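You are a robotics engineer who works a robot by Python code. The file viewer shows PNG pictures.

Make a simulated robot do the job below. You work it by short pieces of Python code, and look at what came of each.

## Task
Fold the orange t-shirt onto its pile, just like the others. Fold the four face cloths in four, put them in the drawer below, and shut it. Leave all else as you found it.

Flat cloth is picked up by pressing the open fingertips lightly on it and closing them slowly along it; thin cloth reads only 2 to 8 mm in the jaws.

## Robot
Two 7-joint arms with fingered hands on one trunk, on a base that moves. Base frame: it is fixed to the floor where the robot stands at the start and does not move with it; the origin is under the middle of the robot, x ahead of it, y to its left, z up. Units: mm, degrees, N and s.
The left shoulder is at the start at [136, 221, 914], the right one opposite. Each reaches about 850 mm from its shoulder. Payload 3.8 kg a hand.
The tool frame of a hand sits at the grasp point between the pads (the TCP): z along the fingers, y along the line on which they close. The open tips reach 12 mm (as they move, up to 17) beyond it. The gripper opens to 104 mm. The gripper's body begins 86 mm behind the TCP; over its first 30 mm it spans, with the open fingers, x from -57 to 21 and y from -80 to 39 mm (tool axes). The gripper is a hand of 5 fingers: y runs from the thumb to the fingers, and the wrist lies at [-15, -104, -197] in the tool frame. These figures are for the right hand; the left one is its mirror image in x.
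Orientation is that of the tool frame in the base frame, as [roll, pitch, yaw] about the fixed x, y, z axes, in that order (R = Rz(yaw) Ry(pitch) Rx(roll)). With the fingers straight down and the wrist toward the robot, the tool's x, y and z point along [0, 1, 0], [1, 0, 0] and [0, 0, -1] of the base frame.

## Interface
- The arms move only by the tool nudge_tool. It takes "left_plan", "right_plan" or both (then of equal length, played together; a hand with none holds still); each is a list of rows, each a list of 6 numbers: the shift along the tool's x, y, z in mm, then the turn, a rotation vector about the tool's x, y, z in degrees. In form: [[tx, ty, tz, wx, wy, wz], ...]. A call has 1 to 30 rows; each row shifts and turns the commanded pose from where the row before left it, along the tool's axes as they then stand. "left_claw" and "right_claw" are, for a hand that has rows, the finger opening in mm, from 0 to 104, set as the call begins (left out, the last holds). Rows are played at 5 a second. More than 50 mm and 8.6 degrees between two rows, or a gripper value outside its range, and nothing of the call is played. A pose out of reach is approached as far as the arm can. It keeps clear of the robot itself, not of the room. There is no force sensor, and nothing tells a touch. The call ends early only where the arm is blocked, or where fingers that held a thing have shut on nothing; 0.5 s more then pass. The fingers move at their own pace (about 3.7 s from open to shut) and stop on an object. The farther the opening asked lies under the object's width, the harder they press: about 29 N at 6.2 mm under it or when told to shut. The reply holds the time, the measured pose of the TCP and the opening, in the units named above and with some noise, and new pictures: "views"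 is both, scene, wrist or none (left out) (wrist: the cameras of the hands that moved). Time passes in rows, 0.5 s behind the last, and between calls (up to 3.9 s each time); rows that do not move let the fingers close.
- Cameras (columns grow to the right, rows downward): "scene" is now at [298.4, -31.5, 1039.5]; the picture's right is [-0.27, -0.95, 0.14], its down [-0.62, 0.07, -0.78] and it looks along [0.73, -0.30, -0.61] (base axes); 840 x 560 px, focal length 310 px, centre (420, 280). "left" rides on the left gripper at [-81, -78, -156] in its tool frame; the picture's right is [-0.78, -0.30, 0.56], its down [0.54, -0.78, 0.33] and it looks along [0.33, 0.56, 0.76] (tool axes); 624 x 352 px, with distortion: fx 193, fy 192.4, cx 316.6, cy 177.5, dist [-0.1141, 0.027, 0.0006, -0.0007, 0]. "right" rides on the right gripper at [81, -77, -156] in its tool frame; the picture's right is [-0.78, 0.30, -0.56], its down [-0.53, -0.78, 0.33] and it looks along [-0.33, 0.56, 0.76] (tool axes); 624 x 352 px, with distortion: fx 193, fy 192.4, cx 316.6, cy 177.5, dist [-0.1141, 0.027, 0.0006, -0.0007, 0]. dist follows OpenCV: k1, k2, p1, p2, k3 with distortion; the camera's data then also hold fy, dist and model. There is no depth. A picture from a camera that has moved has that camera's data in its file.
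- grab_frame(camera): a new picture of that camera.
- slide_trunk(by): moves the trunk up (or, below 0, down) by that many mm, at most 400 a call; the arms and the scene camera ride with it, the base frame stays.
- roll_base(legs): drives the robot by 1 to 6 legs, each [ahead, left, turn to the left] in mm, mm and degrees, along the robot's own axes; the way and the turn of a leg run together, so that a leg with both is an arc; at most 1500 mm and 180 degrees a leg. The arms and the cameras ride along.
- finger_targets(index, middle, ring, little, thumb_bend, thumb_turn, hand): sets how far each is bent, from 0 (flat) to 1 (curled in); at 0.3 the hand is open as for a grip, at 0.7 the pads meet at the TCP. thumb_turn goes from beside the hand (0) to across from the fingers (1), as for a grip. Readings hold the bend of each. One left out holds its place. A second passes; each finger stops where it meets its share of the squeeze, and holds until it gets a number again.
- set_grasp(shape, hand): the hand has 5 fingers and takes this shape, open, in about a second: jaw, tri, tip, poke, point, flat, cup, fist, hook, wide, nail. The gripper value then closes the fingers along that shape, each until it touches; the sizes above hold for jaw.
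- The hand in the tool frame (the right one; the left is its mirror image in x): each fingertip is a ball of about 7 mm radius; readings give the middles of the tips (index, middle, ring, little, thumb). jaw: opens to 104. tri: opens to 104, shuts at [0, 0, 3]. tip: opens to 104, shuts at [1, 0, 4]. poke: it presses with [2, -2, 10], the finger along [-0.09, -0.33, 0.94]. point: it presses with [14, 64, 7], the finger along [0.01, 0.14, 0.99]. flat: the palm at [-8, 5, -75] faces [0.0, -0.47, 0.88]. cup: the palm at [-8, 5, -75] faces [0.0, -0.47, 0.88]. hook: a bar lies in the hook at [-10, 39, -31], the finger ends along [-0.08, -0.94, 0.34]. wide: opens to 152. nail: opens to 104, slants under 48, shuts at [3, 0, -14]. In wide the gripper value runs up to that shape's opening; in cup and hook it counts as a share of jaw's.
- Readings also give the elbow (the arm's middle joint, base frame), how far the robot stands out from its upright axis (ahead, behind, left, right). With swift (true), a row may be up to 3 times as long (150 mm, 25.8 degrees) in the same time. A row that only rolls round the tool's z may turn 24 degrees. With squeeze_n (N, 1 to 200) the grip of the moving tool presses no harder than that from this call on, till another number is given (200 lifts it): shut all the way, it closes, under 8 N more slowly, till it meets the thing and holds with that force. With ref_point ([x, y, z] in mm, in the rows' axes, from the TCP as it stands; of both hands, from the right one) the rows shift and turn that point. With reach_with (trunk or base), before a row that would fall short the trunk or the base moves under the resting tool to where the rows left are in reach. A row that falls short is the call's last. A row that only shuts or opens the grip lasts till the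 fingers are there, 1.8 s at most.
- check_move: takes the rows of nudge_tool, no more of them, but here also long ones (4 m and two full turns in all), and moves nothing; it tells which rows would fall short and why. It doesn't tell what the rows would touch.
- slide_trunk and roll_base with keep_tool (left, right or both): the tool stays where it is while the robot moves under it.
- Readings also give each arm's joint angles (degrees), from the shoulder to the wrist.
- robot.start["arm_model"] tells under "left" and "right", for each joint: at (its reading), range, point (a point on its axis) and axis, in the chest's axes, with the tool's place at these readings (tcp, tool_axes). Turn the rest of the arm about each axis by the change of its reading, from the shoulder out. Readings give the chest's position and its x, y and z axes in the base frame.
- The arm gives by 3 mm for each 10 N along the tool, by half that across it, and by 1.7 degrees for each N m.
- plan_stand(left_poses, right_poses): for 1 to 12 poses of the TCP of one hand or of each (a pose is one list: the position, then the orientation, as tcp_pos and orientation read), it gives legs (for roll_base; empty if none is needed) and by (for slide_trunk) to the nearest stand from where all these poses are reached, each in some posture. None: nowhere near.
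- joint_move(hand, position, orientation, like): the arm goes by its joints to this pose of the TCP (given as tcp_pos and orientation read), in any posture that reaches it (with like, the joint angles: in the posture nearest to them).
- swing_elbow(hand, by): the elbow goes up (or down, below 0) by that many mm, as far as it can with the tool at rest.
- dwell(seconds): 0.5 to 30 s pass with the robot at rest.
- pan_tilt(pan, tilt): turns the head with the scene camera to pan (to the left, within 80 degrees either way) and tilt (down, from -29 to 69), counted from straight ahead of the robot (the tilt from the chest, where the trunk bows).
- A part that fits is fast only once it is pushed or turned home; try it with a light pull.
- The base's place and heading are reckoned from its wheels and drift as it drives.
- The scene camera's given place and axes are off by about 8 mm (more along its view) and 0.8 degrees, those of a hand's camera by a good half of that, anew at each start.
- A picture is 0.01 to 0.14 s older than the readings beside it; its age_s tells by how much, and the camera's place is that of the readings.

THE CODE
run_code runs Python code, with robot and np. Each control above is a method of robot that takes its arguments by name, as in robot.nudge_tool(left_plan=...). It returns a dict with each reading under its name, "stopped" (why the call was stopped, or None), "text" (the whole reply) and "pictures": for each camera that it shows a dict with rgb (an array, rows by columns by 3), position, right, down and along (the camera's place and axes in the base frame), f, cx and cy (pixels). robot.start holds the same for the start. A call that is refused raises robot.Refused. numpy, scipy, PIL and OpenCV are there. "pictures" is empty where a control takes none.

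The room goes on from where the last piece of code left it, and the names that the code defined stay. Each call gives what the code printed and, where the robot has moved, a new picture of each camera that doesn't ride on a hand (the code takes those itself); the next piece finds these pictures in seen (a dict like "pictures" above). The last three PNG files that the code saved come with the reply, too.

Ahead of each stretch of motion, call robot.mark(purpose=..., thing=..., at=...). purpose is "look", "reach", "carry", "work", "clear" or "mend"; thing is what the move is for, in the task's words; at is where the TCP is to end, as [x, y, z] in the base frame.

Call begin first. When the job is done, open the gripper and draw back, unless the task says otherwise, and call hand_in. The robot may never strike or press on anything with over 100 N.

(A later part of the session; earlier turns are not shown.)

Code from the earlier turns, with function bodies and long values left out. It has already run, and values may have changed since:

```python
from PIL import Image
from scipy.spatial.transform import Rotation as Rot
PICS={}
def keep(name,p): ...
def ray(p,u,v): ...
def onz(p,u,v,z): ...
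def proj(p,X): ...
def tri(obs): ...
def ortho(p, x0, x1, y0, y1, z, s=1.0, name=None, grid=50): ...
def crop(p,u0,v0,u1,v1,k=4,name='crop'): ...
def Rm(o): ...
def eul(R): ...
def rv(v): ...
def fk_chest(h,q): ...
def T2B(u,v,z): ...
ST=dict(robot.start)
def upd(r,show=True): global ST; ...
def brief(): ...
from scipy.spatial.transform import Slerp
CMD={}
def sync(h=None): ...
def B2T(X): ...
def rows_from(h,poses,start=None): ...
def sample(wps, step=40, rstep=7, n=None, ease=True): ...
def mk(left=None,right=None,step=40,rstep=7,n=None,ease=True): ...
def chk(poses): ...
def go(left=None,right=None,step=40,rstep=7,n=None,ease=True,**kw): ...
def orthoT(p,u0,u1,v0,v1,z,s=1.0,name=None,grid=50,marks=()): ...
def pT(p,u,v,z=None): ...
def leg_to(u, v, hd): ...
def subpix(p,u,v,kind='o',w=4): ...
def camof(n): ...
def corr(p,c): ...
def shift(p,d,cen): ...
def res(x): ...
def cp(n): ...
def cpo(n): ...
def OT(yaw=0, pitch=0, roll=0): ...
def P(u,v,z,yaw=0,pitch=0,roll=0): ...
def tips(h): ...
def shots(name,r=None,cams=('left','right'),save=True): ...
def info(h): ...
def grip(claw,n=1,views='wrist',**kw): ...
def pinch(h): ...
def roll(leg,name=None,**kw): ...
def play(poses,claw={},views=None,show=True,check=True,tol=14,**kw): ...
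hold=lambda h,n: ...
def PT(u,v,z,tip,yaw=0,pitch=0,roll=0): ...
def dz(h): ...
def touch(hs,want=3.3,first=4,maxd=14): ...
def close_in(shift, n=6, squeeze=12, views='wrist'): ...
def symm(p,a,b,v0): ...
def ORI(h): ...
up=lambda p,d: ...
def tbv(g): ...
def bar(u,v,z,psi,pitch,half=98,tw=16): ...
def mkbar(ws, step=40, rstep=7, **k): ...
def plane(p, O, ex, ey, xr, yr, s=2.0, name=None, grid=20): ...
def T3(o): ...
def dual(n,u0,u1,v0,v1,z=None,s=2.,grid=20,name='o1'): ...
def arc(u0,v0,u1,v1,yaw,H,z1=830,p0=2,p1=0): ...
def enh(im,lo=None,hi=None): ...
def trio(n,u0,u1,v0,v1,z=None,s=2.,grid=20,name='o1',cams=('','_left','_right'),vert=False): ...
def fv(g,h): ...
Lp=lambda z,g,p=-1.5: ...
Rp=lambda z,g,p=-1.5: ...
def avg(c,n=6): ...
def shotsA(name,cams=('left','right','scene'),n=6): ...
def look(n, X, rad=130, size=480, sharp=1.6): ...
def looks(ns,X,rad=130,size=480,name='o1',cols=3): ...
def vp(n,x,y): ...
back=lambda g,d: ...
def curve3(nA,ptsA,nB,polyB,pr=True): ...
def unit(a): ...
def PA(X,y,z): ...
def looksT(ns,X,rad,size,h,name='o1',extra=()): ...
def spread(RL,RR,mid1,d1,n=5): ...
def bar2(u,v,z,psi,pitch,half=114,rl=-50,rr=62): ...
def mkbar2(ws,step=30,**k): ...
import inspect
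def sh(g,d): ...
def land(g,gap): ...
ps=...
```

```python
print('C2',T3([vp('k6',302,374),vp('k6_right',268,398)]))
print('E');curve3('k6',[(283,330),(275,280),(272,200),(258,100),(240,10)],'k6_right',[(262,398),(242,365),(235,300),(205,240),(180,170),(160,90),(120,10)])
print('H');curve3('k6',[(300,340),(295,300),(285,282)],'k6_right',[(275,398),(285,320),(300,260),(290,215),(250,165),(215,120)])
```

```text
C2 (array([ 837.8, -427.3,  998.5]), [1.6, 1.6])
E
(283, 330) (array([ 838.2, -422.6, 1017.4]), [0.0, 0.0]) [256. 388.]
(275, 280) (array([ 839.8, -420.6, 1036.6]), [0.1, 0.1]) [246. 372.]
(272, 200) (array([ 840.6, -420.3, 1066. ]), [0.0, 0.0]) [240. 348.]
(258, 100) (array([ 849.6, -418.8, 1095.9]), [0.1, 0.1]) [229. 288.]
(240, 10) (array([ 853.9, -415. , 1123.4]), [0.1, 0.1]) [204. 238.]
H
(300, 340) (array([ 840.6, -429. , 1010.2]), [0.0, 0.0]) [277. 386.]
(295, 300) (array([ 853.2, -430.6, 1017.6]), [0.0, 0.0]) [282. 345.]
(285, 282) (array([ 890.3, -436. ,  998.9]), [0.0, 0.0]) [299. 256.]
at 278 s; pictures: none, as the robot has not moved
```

```python
for yaw,p,r_,X in [(-52,22,25,(920,-520,1235)),(-52,35,25,(920,-520,1235)),(-45,30,20,(930,-500,1250)),(-60,30,25,(930,-520,1250))]:
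    print(yaw,p,r_,X);t=robot.check_move(right_plan=rows_from('right',mk(right=[P(*X,yaw,p,r_)])['right']))['text'];print('  ',t[:300].split('\n')[0])
g=PA((880,-450,1015),(0.98,0.2,0),(0.2,-0.9,0.38))
t=robot.check_move(left_plan=rows_from('left',mk(left=[back(g,120),g])['left']))['text'];print(t[:400])
```

```text
-52 22 25 (920, -520, 1235)
   every row is in reach
-52 35 25 (920, -520, 1235)
   every row is in reach
-45 30 20 (930, -500, 1250)
   every row is in reach
-60 30 25 (930, -520, 1250)
   every row is in reach
every row is in reach
left fingertips at the last pose, as now bent (base frame): [[942.0, -347.0, 1023.0], [945.0, -353.0, 1007.0], [946.0, -357.0, 991.0], [946.0, -350.0, 972.0], [904.0, -362.0, 1017.0]]
at 282 s; pictures: scene
```

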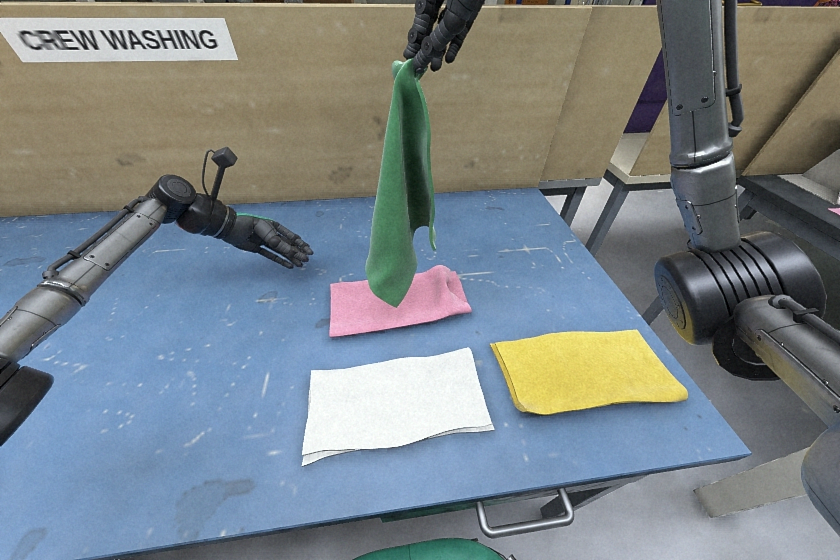

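```python
robot.mark(purpose='carry',thing='green face cloth',at=list(T2B(900,-170,1240)))
roll(leg_to(328,-10,5.2))
gL=PA((835,10,985),(0.98,0.2,0),(0.2,-0.92,0.3))
r=go(left=[gL],right=[P(905,-170,1240,-52,26,25)],claw={'left':26},rstep=6.5)
print(pinch('right'))
```

```text
base T [330.2 -13.6] hd 5.0 t 284.9 L [977.8 128.6 888.3] R [ 885.6  -83.2 1225.3]
left T [835.5  10.5 985.2] err [0.5 0.6 0.2] rot 0.3 gap 26.3 q [  3.  15. -15. 110. 112. -19.   6.] elb [385. 274. 873.] t 288.0
right T [ 904.8 -170.  1239.5] err [-0.2 -0.  -0.5] rot 0.2 gap 0.0 q [ 101.   32.  -62.  106.   26. -115.   93.] elb [ 631. -369. 1190.] t 288.0
[14.  17.1]
at 288 s; pictures: scene
```

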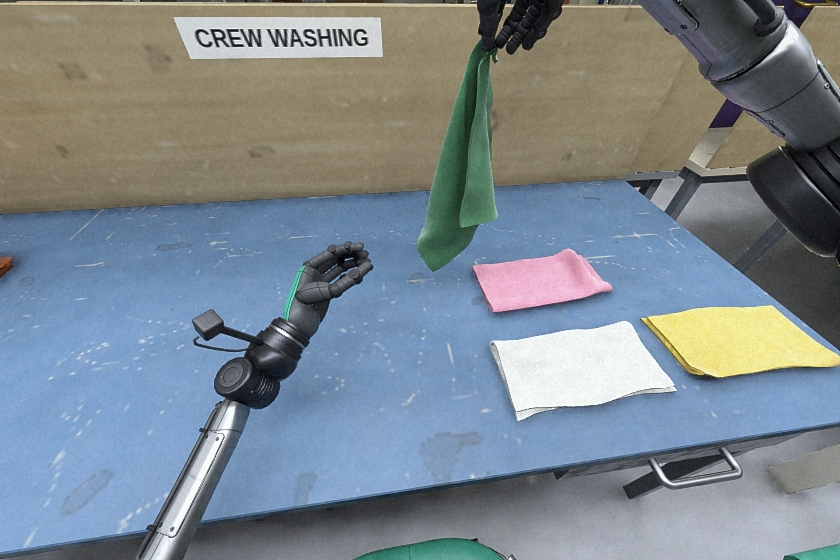

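```python
shotsA('k7',n=3)
looks(['k7','k7_left','k7_right'],[870,-130,1040],200,620,'o1')
Image.fromarray(PICS['k7']['rgb']).save('o2.png')
```

```text
at 289 s; pictures: o1.png, o2.png
```

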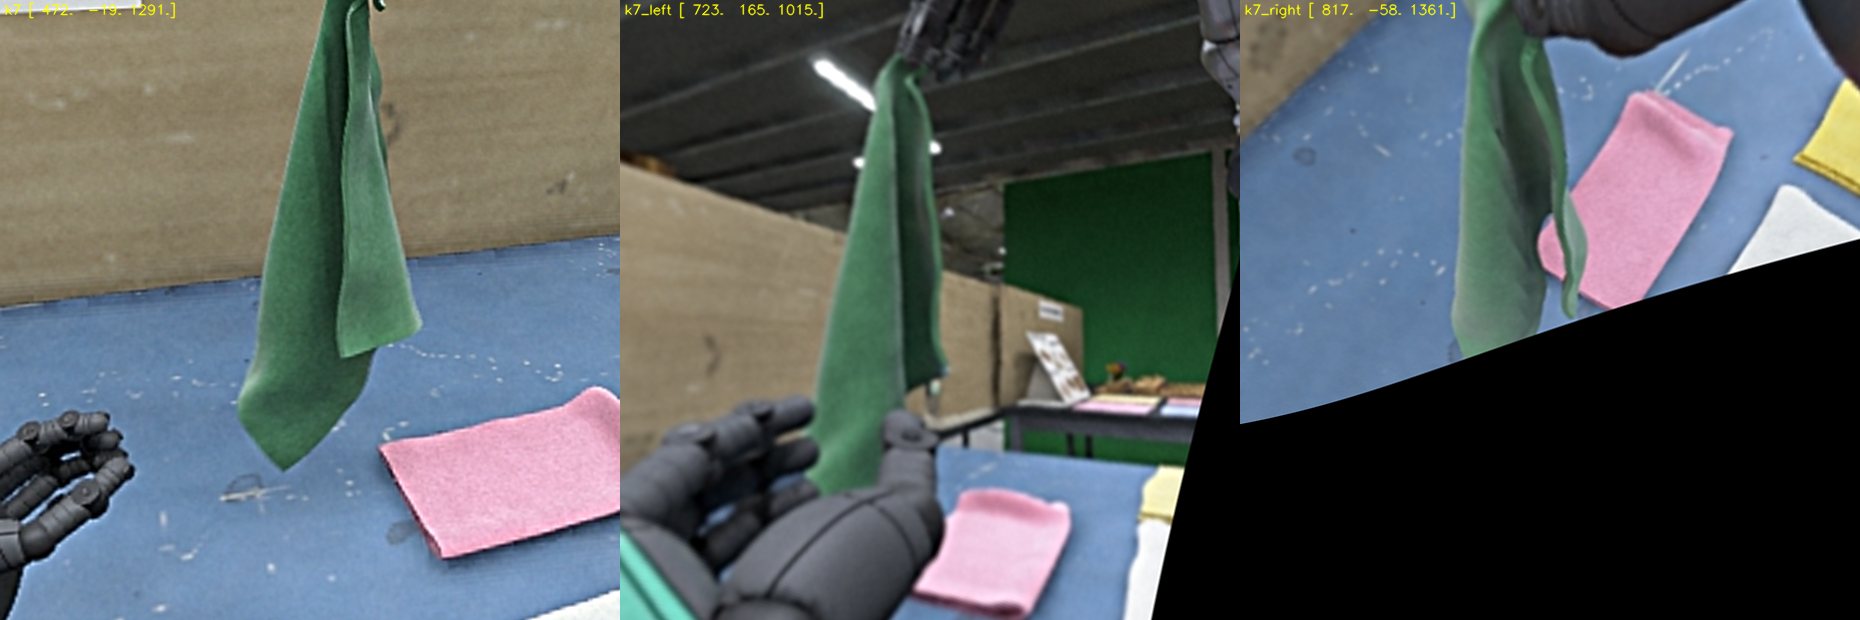

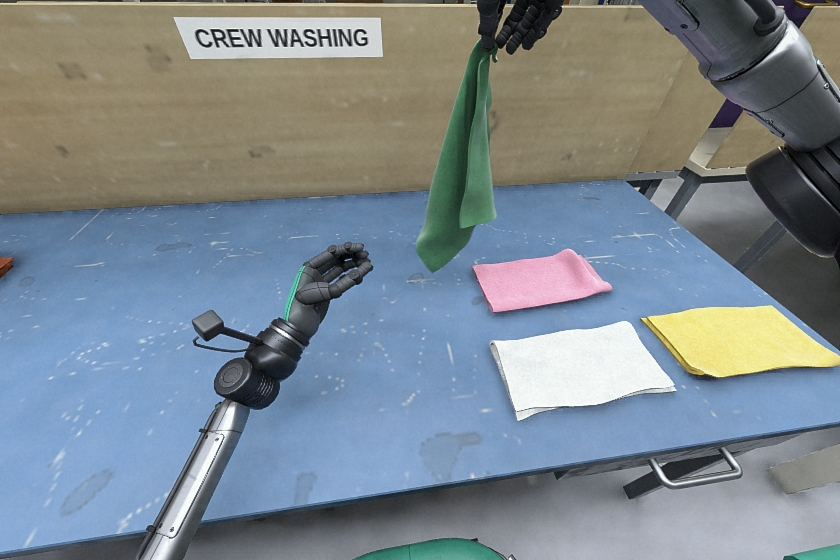

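```python
shotsA('k7',n=3)
looks(['k7','k7_left','k7_right'],[865,-150,1020],90,620,'o1')
```

```text
at 293 s; pictures: o1.png
```

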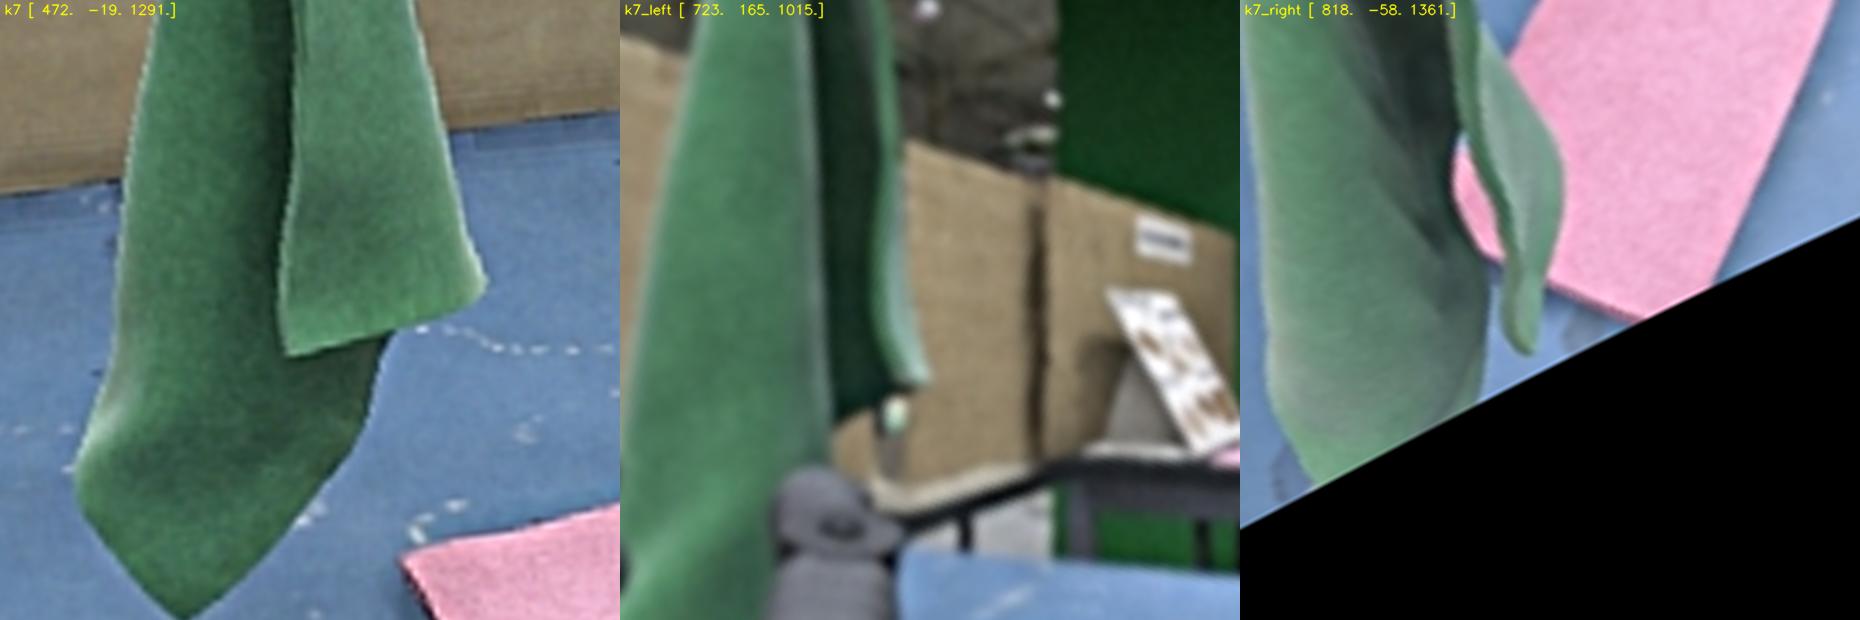

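```python
print('C2',T3([vp('k7',288,355),vp('k7_right',285,352),vp('k7_left',288,385)]))
print('C2 s+r',T3([vp('k7',288,355),vp('k7_right',285,352)]))
print('E');curve3('k7',[(282,320),(281,280),(287,220),(295,150),(298,60)],'k7_left',[(288,385),(268,345),(255,300),(257,230),(263,150),(262,80),(250,5)])
print('E r');curve3('k7',[(282,320),(281,280),(287,220),(295,150),(298,60)],'k7_right',[(285,352),(268,325),(268,260),(255,200),(228,130),(212,50)])
print('H');curve3('k7',[(340,343),(400,325),(460,308),(483,290)],'k7_right',[(290,352),(300,300),(312,240),(323,185),(310,140),(270,80)])
print('cone bottom',T3([vp('k7',183,618),vp('k7_left',100,618)]))
for n,q in(('k7_left',(212,350)),('k7_right',(245,300))):
    p,a,b=vp(n,*q);o=B2T(p['position']);X=pT(p,a,b,1005) if n=='k7_right' else None
    print(n,o,X)
p,a,b=vp('k7_left',212,350)
```

```text
C2 (array([ 868.8, -142.5,  999.9]), [3.2, 2.5, 1.6])
C2 s+r (array([ 867.4, -141.6, 1003.4]), [2.4, 2.4])
E
(282, 320) (array([ 876.2, -145. , 1010.5]), [0.1, 0.1]) [267. 343.]
(281, 280) (array([ 880.5, -146.4, 1021.4]), [0.1, 0.1]) [257. 305.]
(287, 220) (array([ 881.6, -148.6, 1041.1]), [0.1, 0.1]) [257. 238.]
(295, 150) (array([ 881. , -150.9, 1064. ]), [0.0, 0.0]) [262. 163.]
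(298, 60) (array([ 882.1, -152.3, 1091.3]), [0.2, 0.2]) [261.  72.]
E r
(282, 320) (array([ 876.4, -145.2, 1010.1]), [0.0, 0.0]) [268. 317.]
(281, 280) (array([ 875.7, -144.7, 1024.8]), [0.0, 0.0]) [268. 304.]
(287, 220) (array([ 876. , -146.8, 1044.5]), [0.1, 0.1]) [268. 277.]
(295, 150) (array([ 878.9, -150.3, 1065.1]), [0.0, 0.0]) [263. 235.]
(298, 60) (array([ 883.2, -152.8, 1090.6]), [0.0, 0.0]) [247. 180.]
H
(340, 343) (array([ 873.8, -162.7,  999.8]), [0.0, 0.0]) [304. 282.]
(400, 325) (array([ 880.5, -184.6,  997.5]), [0.1, 0.1]) [317. 217.]
(460, 308) (array([ 898.7, -212.8,  986.7]), [0.1, 0.1]) [307. 135.]
(483, 290) (array([ 921.4, -230.6,  976. ]), [0.9, 0.9]) [270.  80.]
cone bottom (array([ 883.6, -101.5,  924.3]), [23.2, 23.2])
k7_left [ 723.0790594   165.35379745 1014.79969008] None
k7_right [ 817.54322424  -57.9643303  1361.49349938] [ 885.9 -147.7 1005. ]
at 293 s; pictures: none, as the robot has not moved
```

```python
gC=PA((871,-167,1017),(0.82,0.57,0),(0.55,-0.78,0.3))
ad=T2B(0.36,-0.9,0.25)-T2B(0,0,0)
robot.mark(purpose='reach',thing='green face cloth',at=list(gC[0]))
g1=(gC[0]-ad*48,gC[1])
r=go(left=[g1],claw={'left':21},step=35)
print(tips('left'))
shotsA('k8',n=3)
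ft=[B2T(gC[0]+gC[1]@np.array(t)) for t in np.array(ST['left_fingertips'])[[0,1,4]]]
looksT(['k8','k8_left','k8_right'],[872,-145,1012],60,620,'left','o1',extra=ft)
```

```text
left T [ 853.9 -123.2 1005.4] err [0.1 0.6 0.4] rot 0.2 gap 21.3 q [ 17.   4. -46. 103.  99.  32.   3.] elb [447. 208. 872.] t 294.6
[[ 868.87316947 -114.75765209 1012.14500223]
 [ 872.6175112  -119.15731343  996.55068002]
 [ 874.13506315 -119.38910472  978.53143173]
 [ 870.85305901 -113.52389621  960.48294764]
 [ 840.20619448 -136.27090743 1007.09778621]]
at 295 s; pictures: scene, o1.png
```

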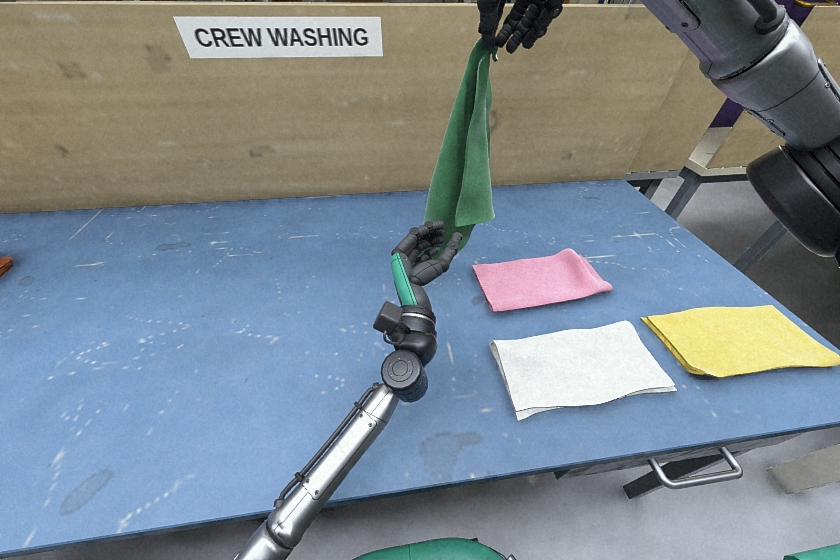

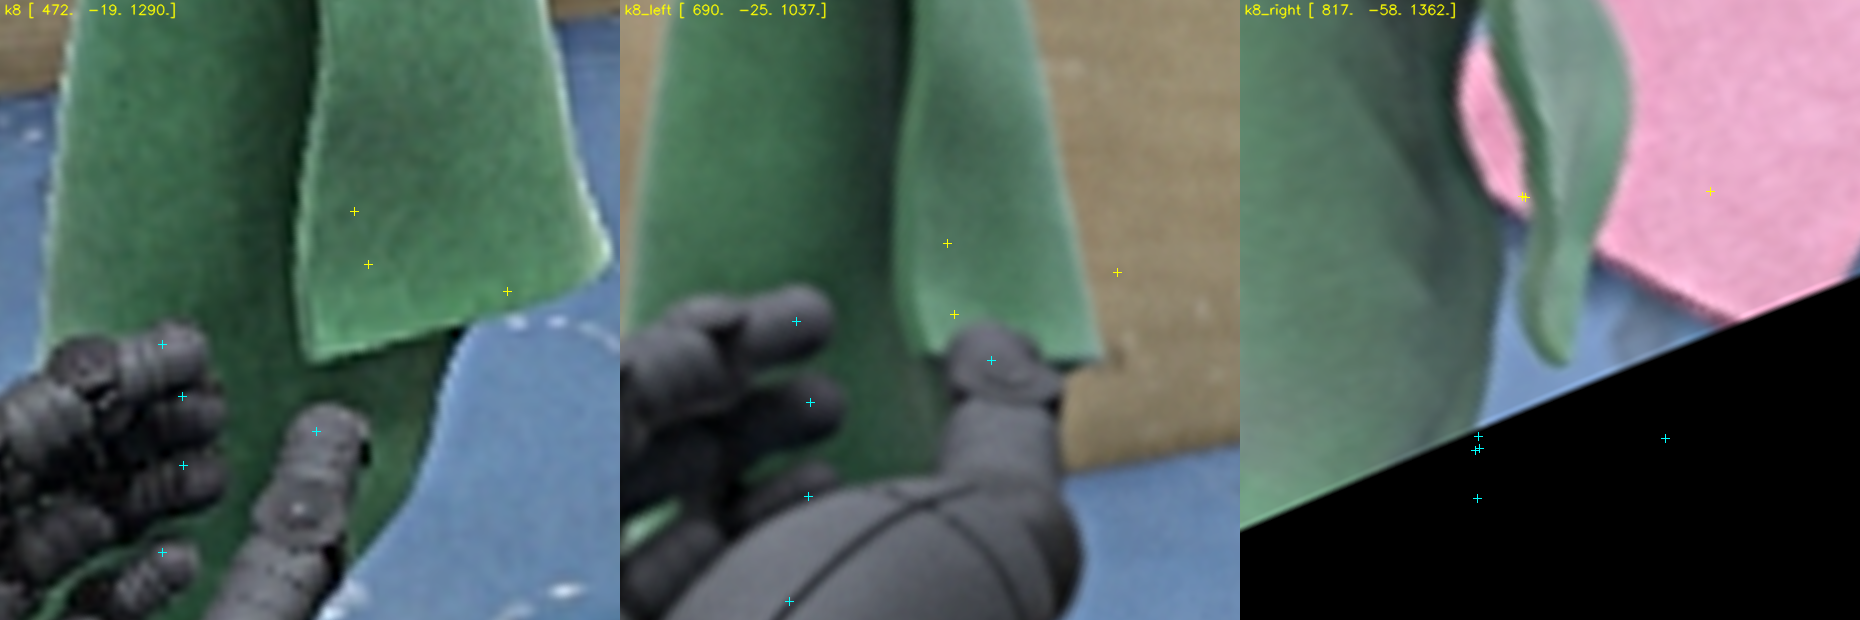

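```python
shotsA('k8',n=3)
looksT(['k8','k8_left','k8_right'],[872,-145,1012],60,620,'left','o1',extra=ft)
print('C2',T3([vp('k8',310,360),vp('k8_right',318,363),vp('k8_left',303,357)]))
print('C2',T3([vp('k8',310,360),vp('k8_right',318,363)]),T3([vp('k8_left',303,357),vp('k8_right',318,363)]))
print('E');curve3('k8_left',[(285,330),(275,270),(275,200),(285,120)],'k8_right',[(318,363),(293,330),(288,280),(295,220),(290,160),(270,90)])
print(np.round(ft))
```

```text
C2 (array([ 866.1, -140.6, 1004. ]), [2.6, 1.9, 0.8])
C2 (array([ 865.7, -140.8, 1004.5]), [2.3, 2.3]) (array([ 865.8, -139. , 1004. ]), [0.4, 0.4])
E
(285, 330) (array([ 873.5, -140.6, 1008.2]), [0.2, 0.2]) [293. 329.]
(275, 270) (array([ 871.2, -137.3, 1020.1]), [0.5, 0.5]) [295. 333.]
(275, 200) (array([ 865.8, -133.4, 1033.3]), [0.0, 0.0]) [305. 346.]
(285, 120) (array([ 873.2, -140.2, 1048.1]), [0.0, 0.0]) [289. 270.]
[[ 886. -159. 1024.]
 [ 890. -163. 1008.]
 [ 857. -180. 1019.]]
at 295 s; pictures: o1.png
```

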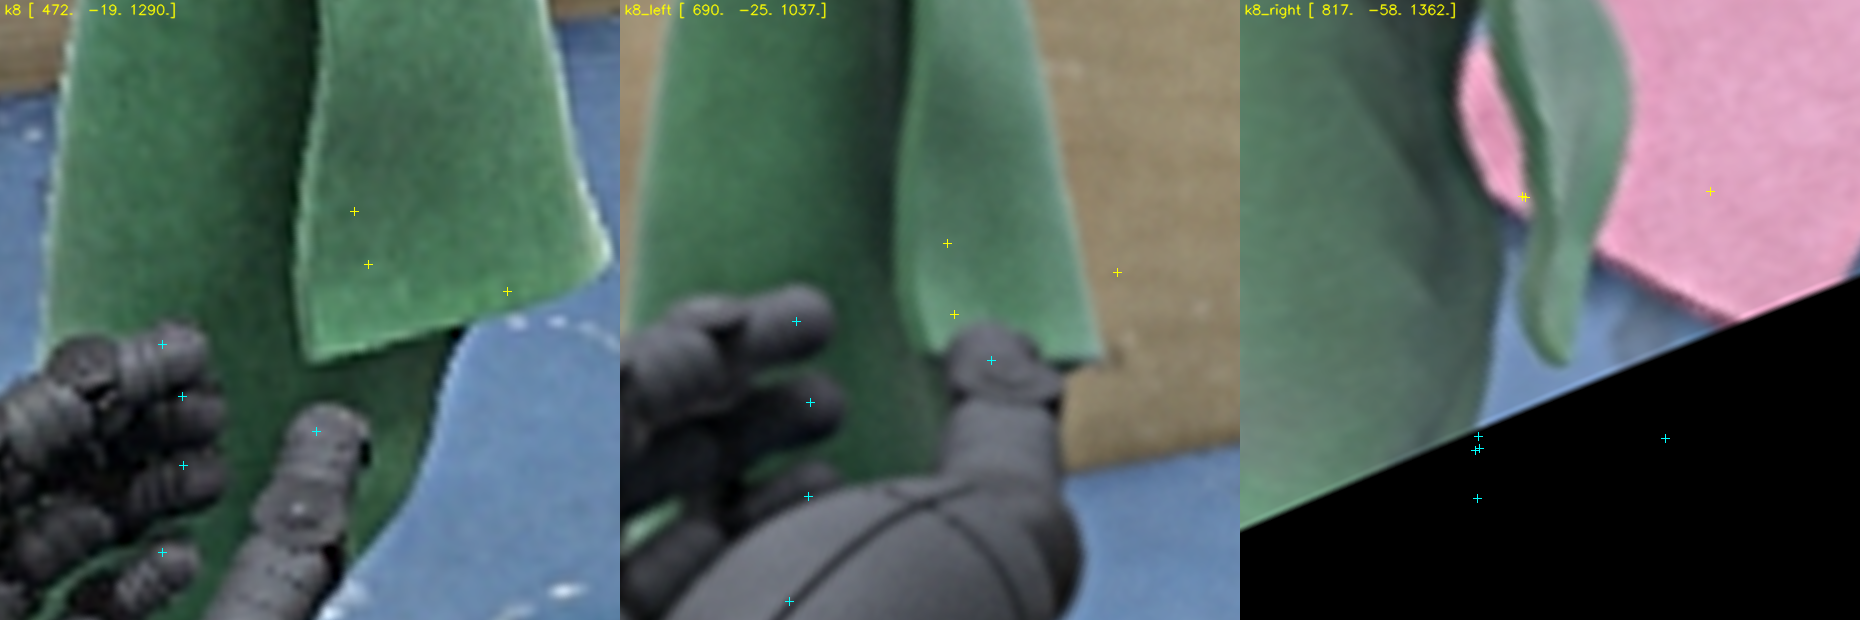

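```python
dT=lambda u,v,z:T2B(u,v,z)-T2B(0,0,0)
r=go(left=[(gC[0]+dT(0,26,-4),gC[1]),(gC[0]+dT(5,0,2),gC[1])],step=12,show=False)
shotsA('k9',n=2)
looksT(['k9','k9_left','k9_right'],[875,-155,1015],60,620,'left','o1')
```

```text
at 296 s; pictures: scene, o1.png
```

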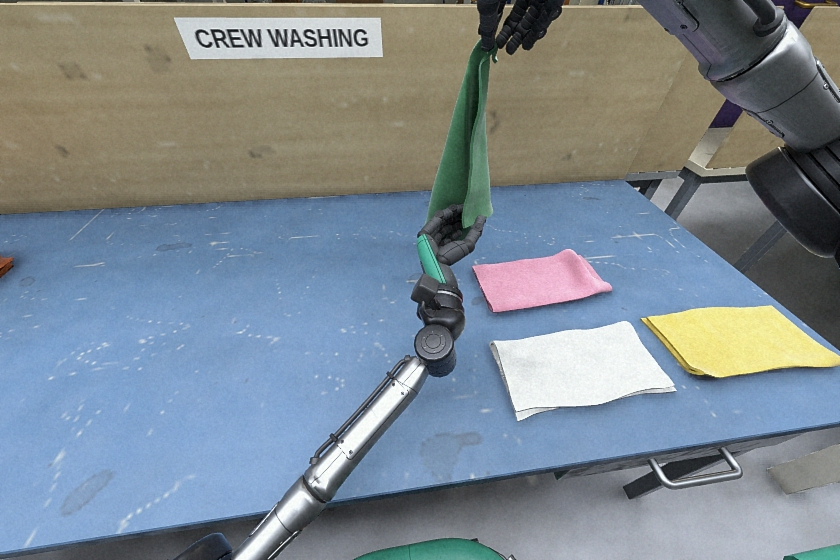

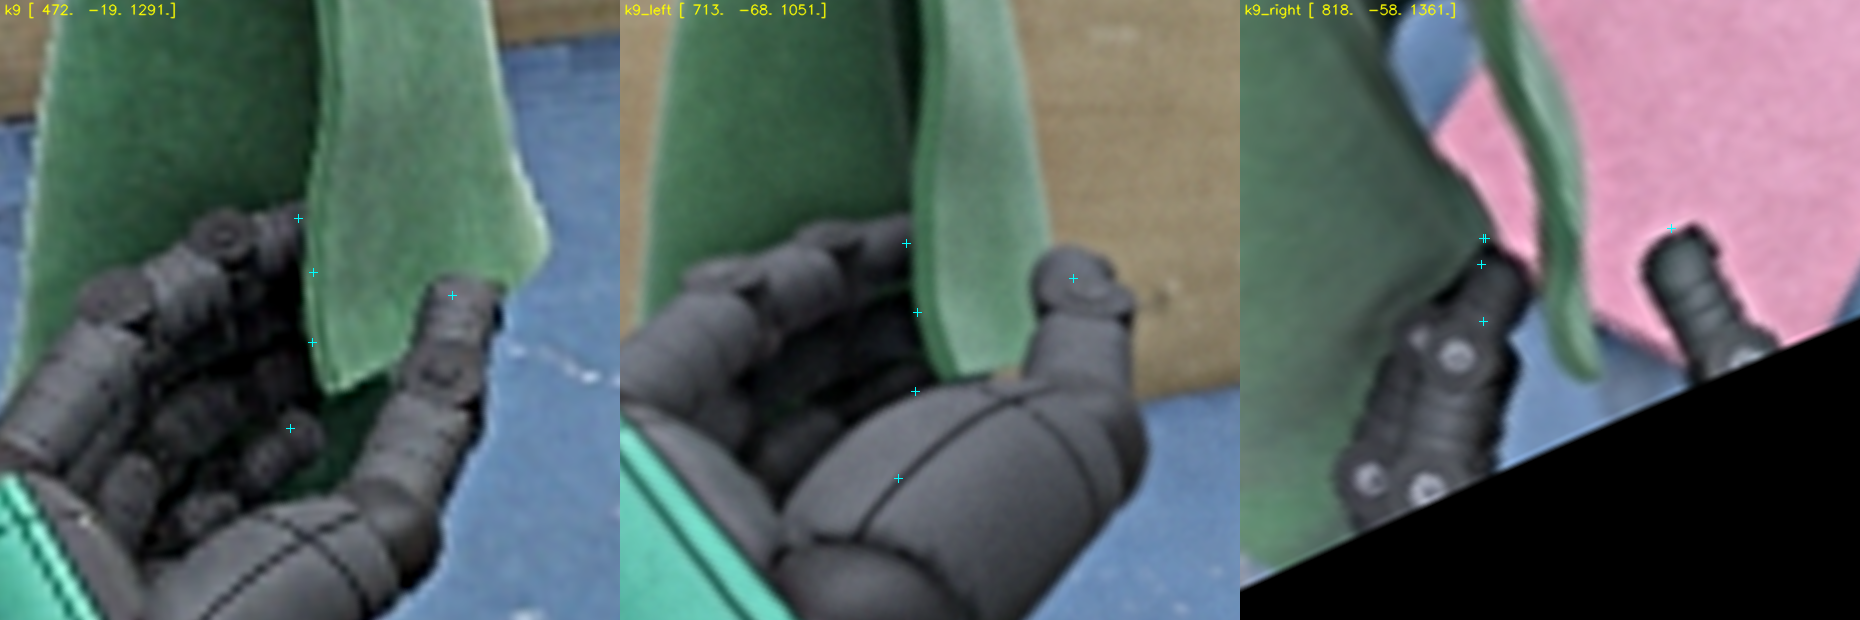

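```python
g2=(CMD['left'][0]+dT(1,-4,0),CMD['left'][1])
r=play({'left':[g2]*4},claw={'left':0},squeeze_n=13,show=False)
info('left');print(pinch('left'),pinch('right'))
shotsA('k10',n=2)
looksT(['k10','k10_left','k10_right'],[875,-160,1015],60,620,'left','o1')
looks(['k10','k10_left','k10_right'],[905,-170,1230],60,620,'o2')
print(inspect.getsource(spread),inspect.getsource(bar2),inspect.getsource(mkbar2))
```

```text
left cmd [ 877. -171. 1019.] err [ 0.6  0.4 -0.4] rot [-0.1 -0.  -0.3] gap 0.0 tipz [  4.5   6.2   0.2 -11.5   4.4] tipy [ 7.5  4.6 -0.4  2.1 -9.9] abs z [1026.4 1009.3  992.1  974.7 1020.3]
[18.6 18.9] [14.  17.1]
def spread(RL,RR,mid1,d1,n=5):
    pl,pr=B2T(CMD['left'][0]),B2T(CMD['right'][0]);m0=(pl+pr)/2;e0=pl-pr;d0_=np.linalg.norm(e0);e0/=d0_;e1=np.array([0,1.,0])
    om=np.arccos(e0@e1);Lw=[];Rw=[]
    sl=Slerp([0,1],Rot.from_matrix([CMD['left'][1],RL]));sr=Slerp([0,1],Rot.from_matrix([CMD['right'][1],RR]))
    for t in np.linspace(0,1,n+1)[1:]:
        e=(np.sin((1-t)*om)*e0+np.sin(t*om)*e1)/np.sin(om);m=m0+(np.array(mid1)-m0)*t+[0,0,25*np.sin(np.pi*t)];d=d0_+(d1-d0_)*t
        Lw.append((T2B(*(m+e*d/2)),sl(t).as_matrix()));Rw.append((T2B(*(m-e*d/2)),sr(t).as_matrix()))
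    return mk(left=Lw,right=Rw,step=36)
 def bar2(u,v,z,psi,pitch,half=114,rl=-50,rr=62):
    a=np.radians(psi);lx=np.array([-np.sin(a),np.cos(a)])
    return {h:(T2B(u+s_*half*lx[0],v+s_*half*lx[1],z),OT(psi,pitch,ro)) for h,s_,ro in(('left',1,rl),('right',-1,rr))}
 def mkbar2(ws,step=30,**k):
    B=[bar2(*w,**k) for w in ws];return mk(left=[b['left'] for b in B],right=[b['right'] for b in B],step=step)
at 299 s; pictures: scene, o1.png, o2.png
```

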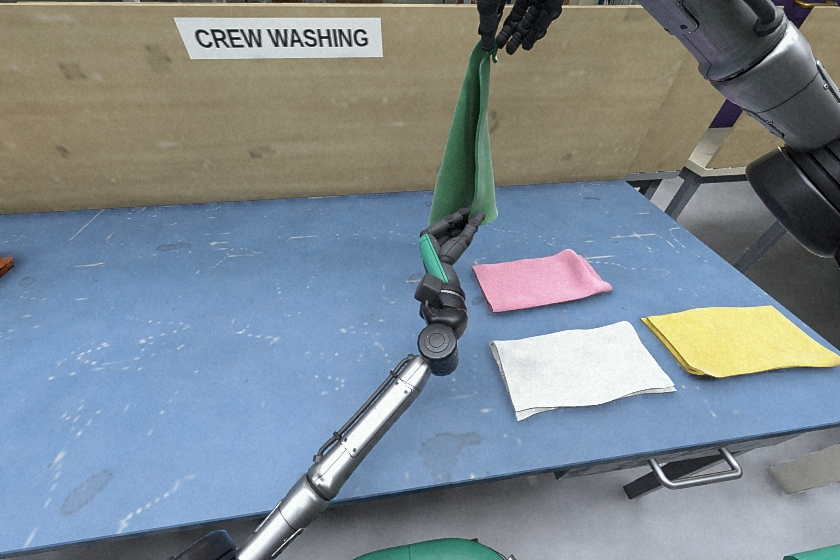

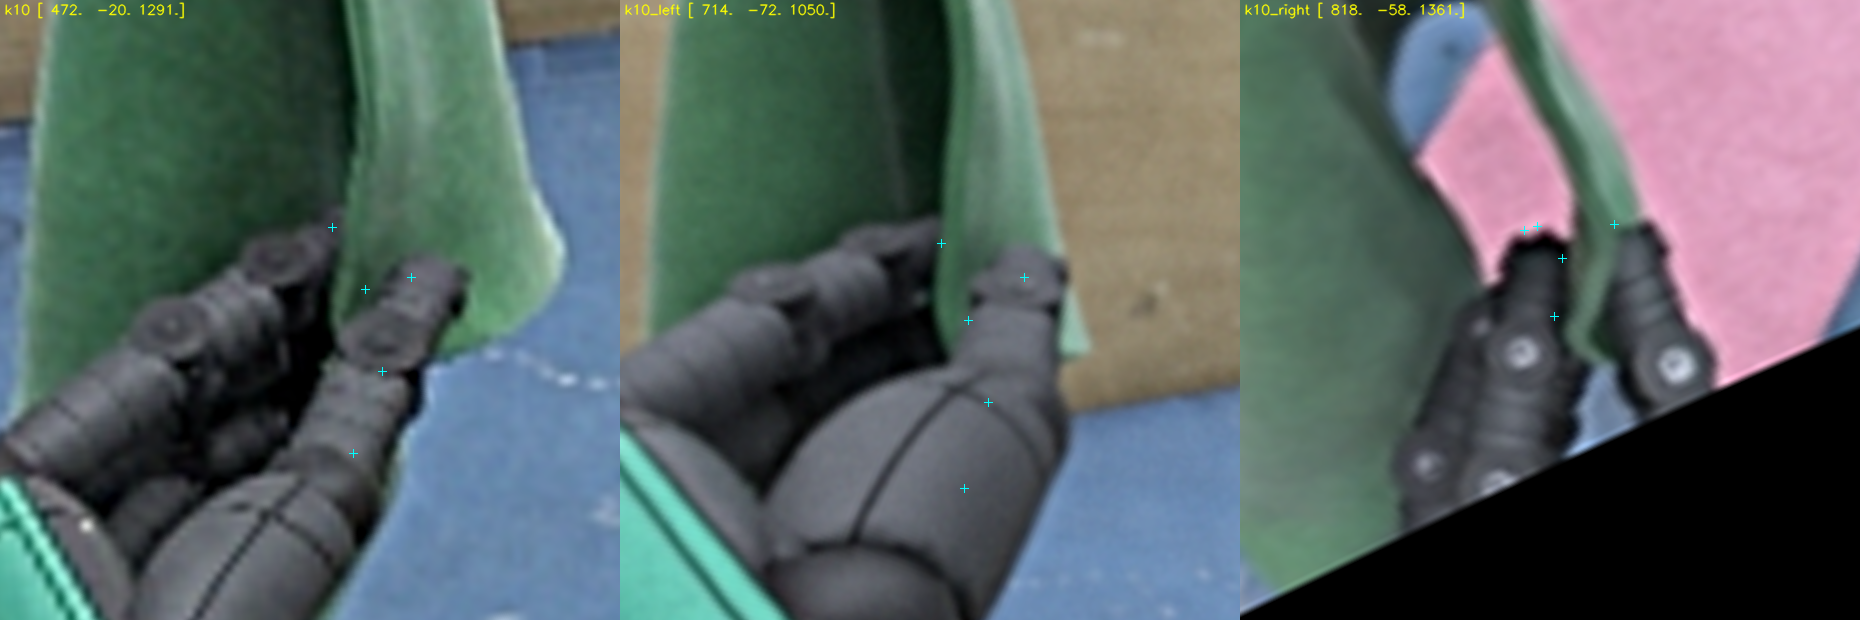

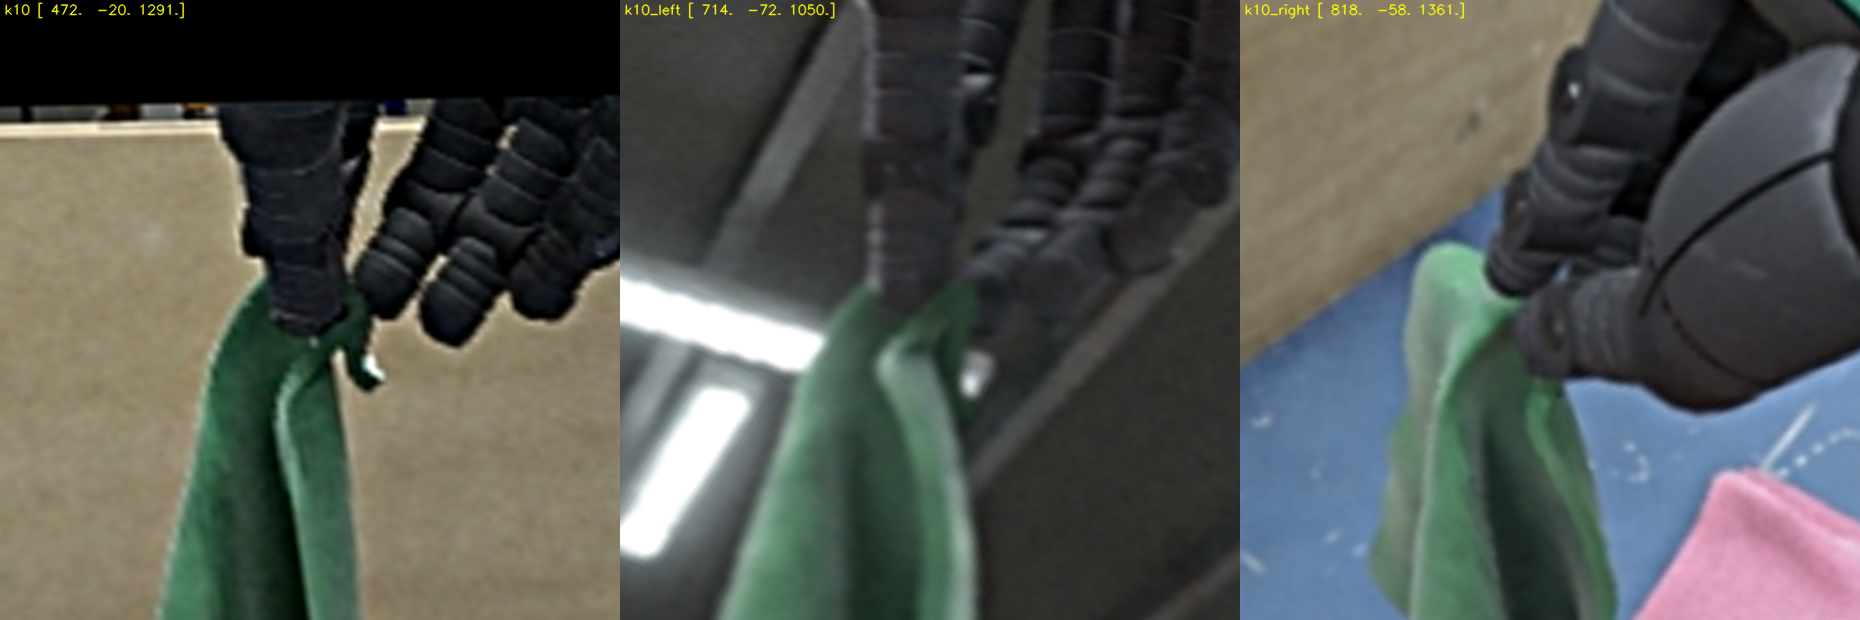

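```python
PSI=20;O0=np.array([745,-15.]);eP=np.array([np.cos(np.radians(PSI)),np.sin(np.radians(PSI))]);lP=np.array([-eP[1],eP[0]])
def bar3(s,z,pl,ry=-55,rp=8,rr=0,half=114,t=0,rl=-28,dzl=0,ds=0):
    c=O0+eP*s+lP*t
    return {'left':(T2B(*(c+lP*half+eP*ds),z+dzl),OT(PSI,pl,rl)),'right':(T2B(*(c-lP*half-eP*ds),z),OT(PSI+ry,rp,rr))}
def mk3(ws,step=30):
    B=[bar3(*w) if isinstance(w,tuple) else w for w in ws];return mk(left=[b['left'] for b in B],right=[b['right'] for b in B],step=step)
def spread3(B,n=5,arch=15):
    pl,pr=CMD['left'][0],CMD['right'][0];m0=(pl+pr)/2;e0=pl-pr;d0_=np.linalg.norm(e0);e0=e0/d0_
    ql,qr=B['left'][0],B['right'][0];m1=(ql+qr)/2;e1=ql-qr;d1=np.linalg.norm(e1);e1=e1/d1
    om=np.arccos(e0@e1);out=[]
    sl=Slerp([0,1],Rot.from_matrix([CMD['left'][1],B['left'][1]]));sr=Slerp([0,1],Rot.from_matrix([CMD['right'][1],B['right'][1]]))
    for t in np.linspace(0,1,n+1)[1:]:
        e=(np.sin((1-t)*om)*e0+np.sin(t*om)*e1)/np.sin(om);m=m0+(m1-m0)*t+[0,0,arch*np.sin(np.pi*t)];d=d0_+(d1-d0_)*t
        out.append({'left':(m+e*d/2,sl(t).as_matrix()),'right':(m-e*d/2,sr(t).as_matrix())})
    return out
B0=bar3(0,1115,8,ry=-50,rp=15,rr=5)
S=spread3(B0)
ps=mk3(S,36);print(len(ps['left']));chk(ps)
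ps2=mk3(S+[(0,1065,5,-50,12,0),(150,928,-8,-55,5,-5),(80,900,20,-58,3,0),(21,822,38,-60,2,0)],45);print(len(ps2['left']))
a={h+'_plan':rows_from(h,ps2[h][1::2]+[ps2[h][-1]]) for h in ps2};print(robot.check_move(**a)['text'][:800])
```

```text
13
left hand would fall short: row 6, 7, 8, 9, 10, 11, 12, 13 (row 6: joint 5 at its end (1 is at the shoulder); short by 11.0 mm and 3.0 degrees; the last pose is in reach with the trunk moved by -100.0 mm; with reach_with the robot looks for a place from which the rows are in reach)
left fingertips at the last pose, as now bent (base frame): [[700.0, 165.0, 1114.0], [694.0, 177.0, 1105.0], [683.0, 192.0, 1102.0], [676.0, 209.0, 1106.0], [686.0, 163.0, 1109.0]]
right fingertips at the last pose, as now bent (base frame): [[798.0, -32.0, 1112.0], [792.0, -49.0, 1110.0], [781.0, -62.0, 1113.0], [775.0, -76.0, 1124.0], [784.0, -34.0, 1109.0]]
31
left hand would fall short: row 4, 5, 6, 7, 8, 9, 10, 11, 12, 13, 14 (row 4: joint 5 at its end (1 is at the shoulder); short by 34.0 mm and 8.0 degrees; another posture of the arm reaches the last pose; with reach_with the robot looks for a place from which the rows are in reach)
right hand would fall short: row 13 (row 13: the arm would meet the other arm; short by 26.0 mm and 2.0 degrees; the last pose is in reach with the trunk moved by -50.0 mm; with reach_with the robot looks for a place from which the rows are in reach)
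left fingertips at the last pose, as now bent (base frame): [[719.0, 174.0, 823.0], [717.0, 188.0, 816.0], [707.0, 204.0, 811.0], [699.0, 220.0, 815.0], [708.0, 174.0, 813.0]]
right fingertips at the last pose, as now bent (base frame): [[817.0, -23.0, 818.0], [808.0
at 302 s; pictures: scene
```

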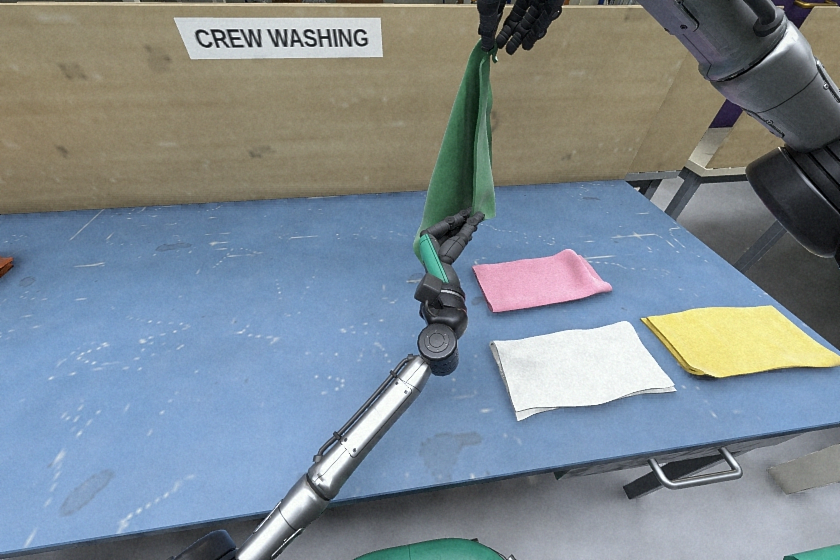

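```python
S=spread3(B0)
for k,Ro in enumerate([OT(12,0,-103),OT(-2,0,-88),OT(0,3,-66),OT(10,6,-45)]): S[k]['left']=(S[k]['left'][0],Ro)
ps=mk3(S,36);print(len(ps['left']));chk(ps)
ps2=mk3(S+[(0,1065,5,-50,12,0),(150,928,-8,-55,5,-5),(80,900,20,-58,3,0),(21,822,38,-60,2,0)],45);print(len(ps2['left']))
a={h+'_plan':rows_from(h,ps2[h][1::2]+[ps2[h][-1]]) for h in ps2};print(robot.check_move(**a)['text'][:500])
print([ (B2T(s['left'][0]).round(),B2T(s['right'][0]).round()) for s in S])
```

```text
18
left hand would fall short: row 11, 12, 13, 14, 15, 16, 17, 18 (row 11: joint 3, 5 at its end (1 is at the shoulder); short by 10.0 mm and 3.0 degrees; the last pose is in reach with the trunk moved by -100.0 mm; with reach_with the robot looks for a place from which the rows are in reach)
left fingertips at the last pose, as now bent (base frame): [[700.0, 165.0, 1114.0], [694.0, 177.0, 1105.0], [683.0, 192.0, 1102.0], [676.0, 209.0, 1106.0], [686.0, 163.0, 1110.0]]
right fingertips at the last pose, as now bent (base frame): [[797.0, -32.0, 1112.0], [792.0, -49.0, 1110.0], [781.0, -62.0, 1112.0], [774.0, -77.0, 1123.0], [784.0, -34.0, 1108.0]]
36
left hand would fall short: row 7, 8, 9, 10, 11, 12, 13, 14, 15, 16, 17, 18, 19 (row 7: joint 3, 5 at its end (1 is at the shoulder); short by 26.0 mm and 10.0 degrees; another posture of the arm reaches the last pose; with reach_with the robot looks for a place from which the rows are in reach)
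left fingertips at the last pose, as now bent (base frame): [[719.0, 174.0, 823.0], [717.0, 188.0, 816.0], [707.0, 203.0, 812.0], [698.0, 220.0, 816.0], [708.0, 174.0, 813.0]]
right fingertips at the las
[(array([ 837., -108., 1031.]), array([ 887., -171., 1240.])), (array([ 799.,  -48., 1049.]), array([ 866., -169., 1227.])), (array([ 764.,    7., 1071.]), array([ 842., -161., 1200.])), (array([ 733.,   54., 1093.]), array([ 815., -146., 1161.])), (array([ 706.,   92., 1115.]), array([ 784., -122., 1115.]))]
at 302 s; pictures: scene
```

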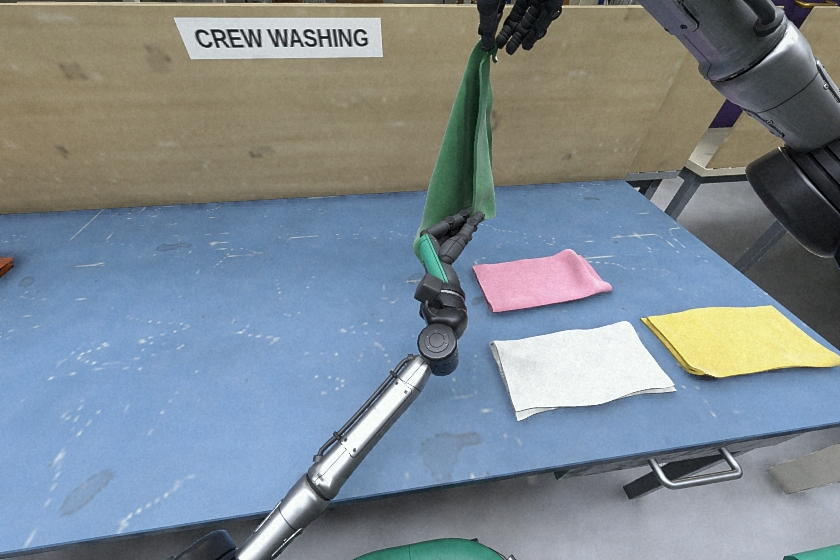

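```python
from scipy.optimize import least_squares
AM=robot.start['arm_model']
def chest():
    A=np.array(ST['chest axes'],float).reshape(3,3).T
    U,_,V=np.linalg.svd(A);return np.array(ST['chest position'],float),U@V
def fk(h,q,C=None):
    m=AM[h];R_=np.eye(3);t=np.zeros(3);pts=[]
    for i in range(7):
        a=np.array(m['axis'][i]);a=a/np.linalg.norm(a);p=np.array(m['point'][i])
        pts.append(R_@p+t)
        Ri=Rot.from_rotvec(a*np.radians(q[i]-m['at'][i])).as_matrix()
        t=R_@(p-Ri@p)+t;R_=R_@Ri
    c,A=C or chest();T_=np.array(m['tool_axes']).T;U,_,V=np.linalg.svd(T_)
    return c+A@(R_@np.array(m['tcp'])+t),A@R_@(U@V),[c+A@p for p in pts]
def ik(h,g,q0,C=None,w=.25,wt=(1,1,1,1,1,1,1)):
    lo,hi=np.array(AM[h]['range']).T
    def f(q):
        p,R_,_=fk(h,q,C);return np.r_[(p-g[0]),Rot.from_matrix(R_.T@g[1]).as_rotvec(degrees=True)*3,(q-q0)*w*np.array(wt)]
    q=np.clip(q0,lo+.01,hi-.01)
    for _ in range(2):
        q0=q;q=least_squares(f,q,bounds=(lo,hi)).x
    return q,np.linalg.norm(f(q)[:6])
for h in('left','right'):
    p,R_,pts=fk(h,ST[h+'_joint angles']);print(p-ST[h+'_tcp_pos'],np.degrees(Rot.from_matrix(R_.T@Rm(ST[h+'_orientation'])).magnitude()),ST[h+'_joint angles'],pts[3]-ST[h+'_elbow'])
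def trace(h,ps,C=None,every=1):
    q=np.array(ST[h+'_joint angles'],float)
    for i,g in enumerate(ps):
        q,e=ik(h,g,q,C)
        if i%every==0 or i==len(ps)-1: print(i+1,B2T(g[0]).round(),q.round(),round(e,1),'elb',B2T(fk(h,q,C)[2][3]).round())
trace('left',ps['left'])
```

```text
[-0.24962142  0.74483224 -0.04844493] 0.049666274617595374 [25.0, -1.9, -49.6, 92.6, 100.5, 35.2, 3.8] [0.11498811 0.06604884 0.22327032]
[-0.60007824 -0.28792644  0.62549181] 0.08530275304582627 [101.0, 31.6, -61.6, 105.6, 25.8, -115.1, 92.8] [-0.25836403 -0.25077913  0.43726611]
1 [ 872. -163. 1020.] [ 25.   1. -49.  96. 105.  32.   2.] 0.1 elb [484. 190. 885.]
2 [ 863. -149. 1022.] [ 25.   8. -49. 101. 113.  28.  -2.] 0.1 elb [487. 222. 886.]
3 [ 852. -131. 1026.] [ 28.  17. -50. 107. 124.  24.  -4.] 0.1 elb [497. 268. 897.]
4 [ 840. -113. 1030.] [ 31.  26. -52. 111. 132.  19.  -3.] 0.1 elb [507. 311. 916.]
5 [ 828.  -93. 1035.] [ 38.  36. -56. 115. 142.  17.  -3.] 0.1 elb [522. 358. 952.]
6 [ 815.  -73. 1041.] [ 46.  47. -62. 120. 151.  15.  -4.] 0.1 elb [531. 399. 997.]
7 [ 802.  -53. 1047.] [ 57.  55. -70. 123. 158.  11.  -4.] 0.2 elb [ 534.  429. 1045.]
8 [ 791.  -35. 1054.] [ 73.  62. -83. 127. 164.  11.  -5.] 0.6 elb [ 531.  450. 1096.]
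9 [ 780.  -18. 1060.] [  99.   67. -106.  132.  164.   14.   -0.] 1.5 elb [ 525.  462. 1155.]
10 [ 770.   -2. 1067.] [ 131.   65. -134.  136.  164.   15.    6.] 1.1 elb [ 513.  461. 1220.]
11 [ 761.   13. 1073.] [ 146.   64. -147.  138.  164.   16.    7.] 10.5 elb [ 498.  460. 1250.]
12 [ 752.   27. 1079.] [ 144.   68. -147.  141.  164.   18.    0.] 32.8 elb [ 486.  471. 1233.]
13 [ 743.   39. 1085.] [ 143.   72. -147.  144.  164.   23.   -7.] 53.4 elb [ 474.  480. 1215.]
14 [ 735.   52. 1092.] [ 142.   75. -147.  144.  164.   23.  -13.] 74.1 elb [ 464.  485. 1205.]
15 [ 726.   65. 1098.] [ 142.   78. -147.  144.  164.   23.  -17.] 96.5 elb [ 455.  489. 1195.]
16 [ 717.   77. 1106.] [ 142.   81. -147.  144.  164.   23.  -22.] 119.2 elb [ 446.  492. 1185.]
17 [ 710.   87. 1112.] [ 141.   83. -147.  144.  164.   24.  -26.] 137.1 elb [ 438.  494. 1177.]
18 [ 706.   92. 1115.] [ 141.   84. -147.  144.  164.   24.  -28.] 147.1 elb [ 434.  495. 1173.]
at 302 s; pictures: none, as the robot has not moved
```

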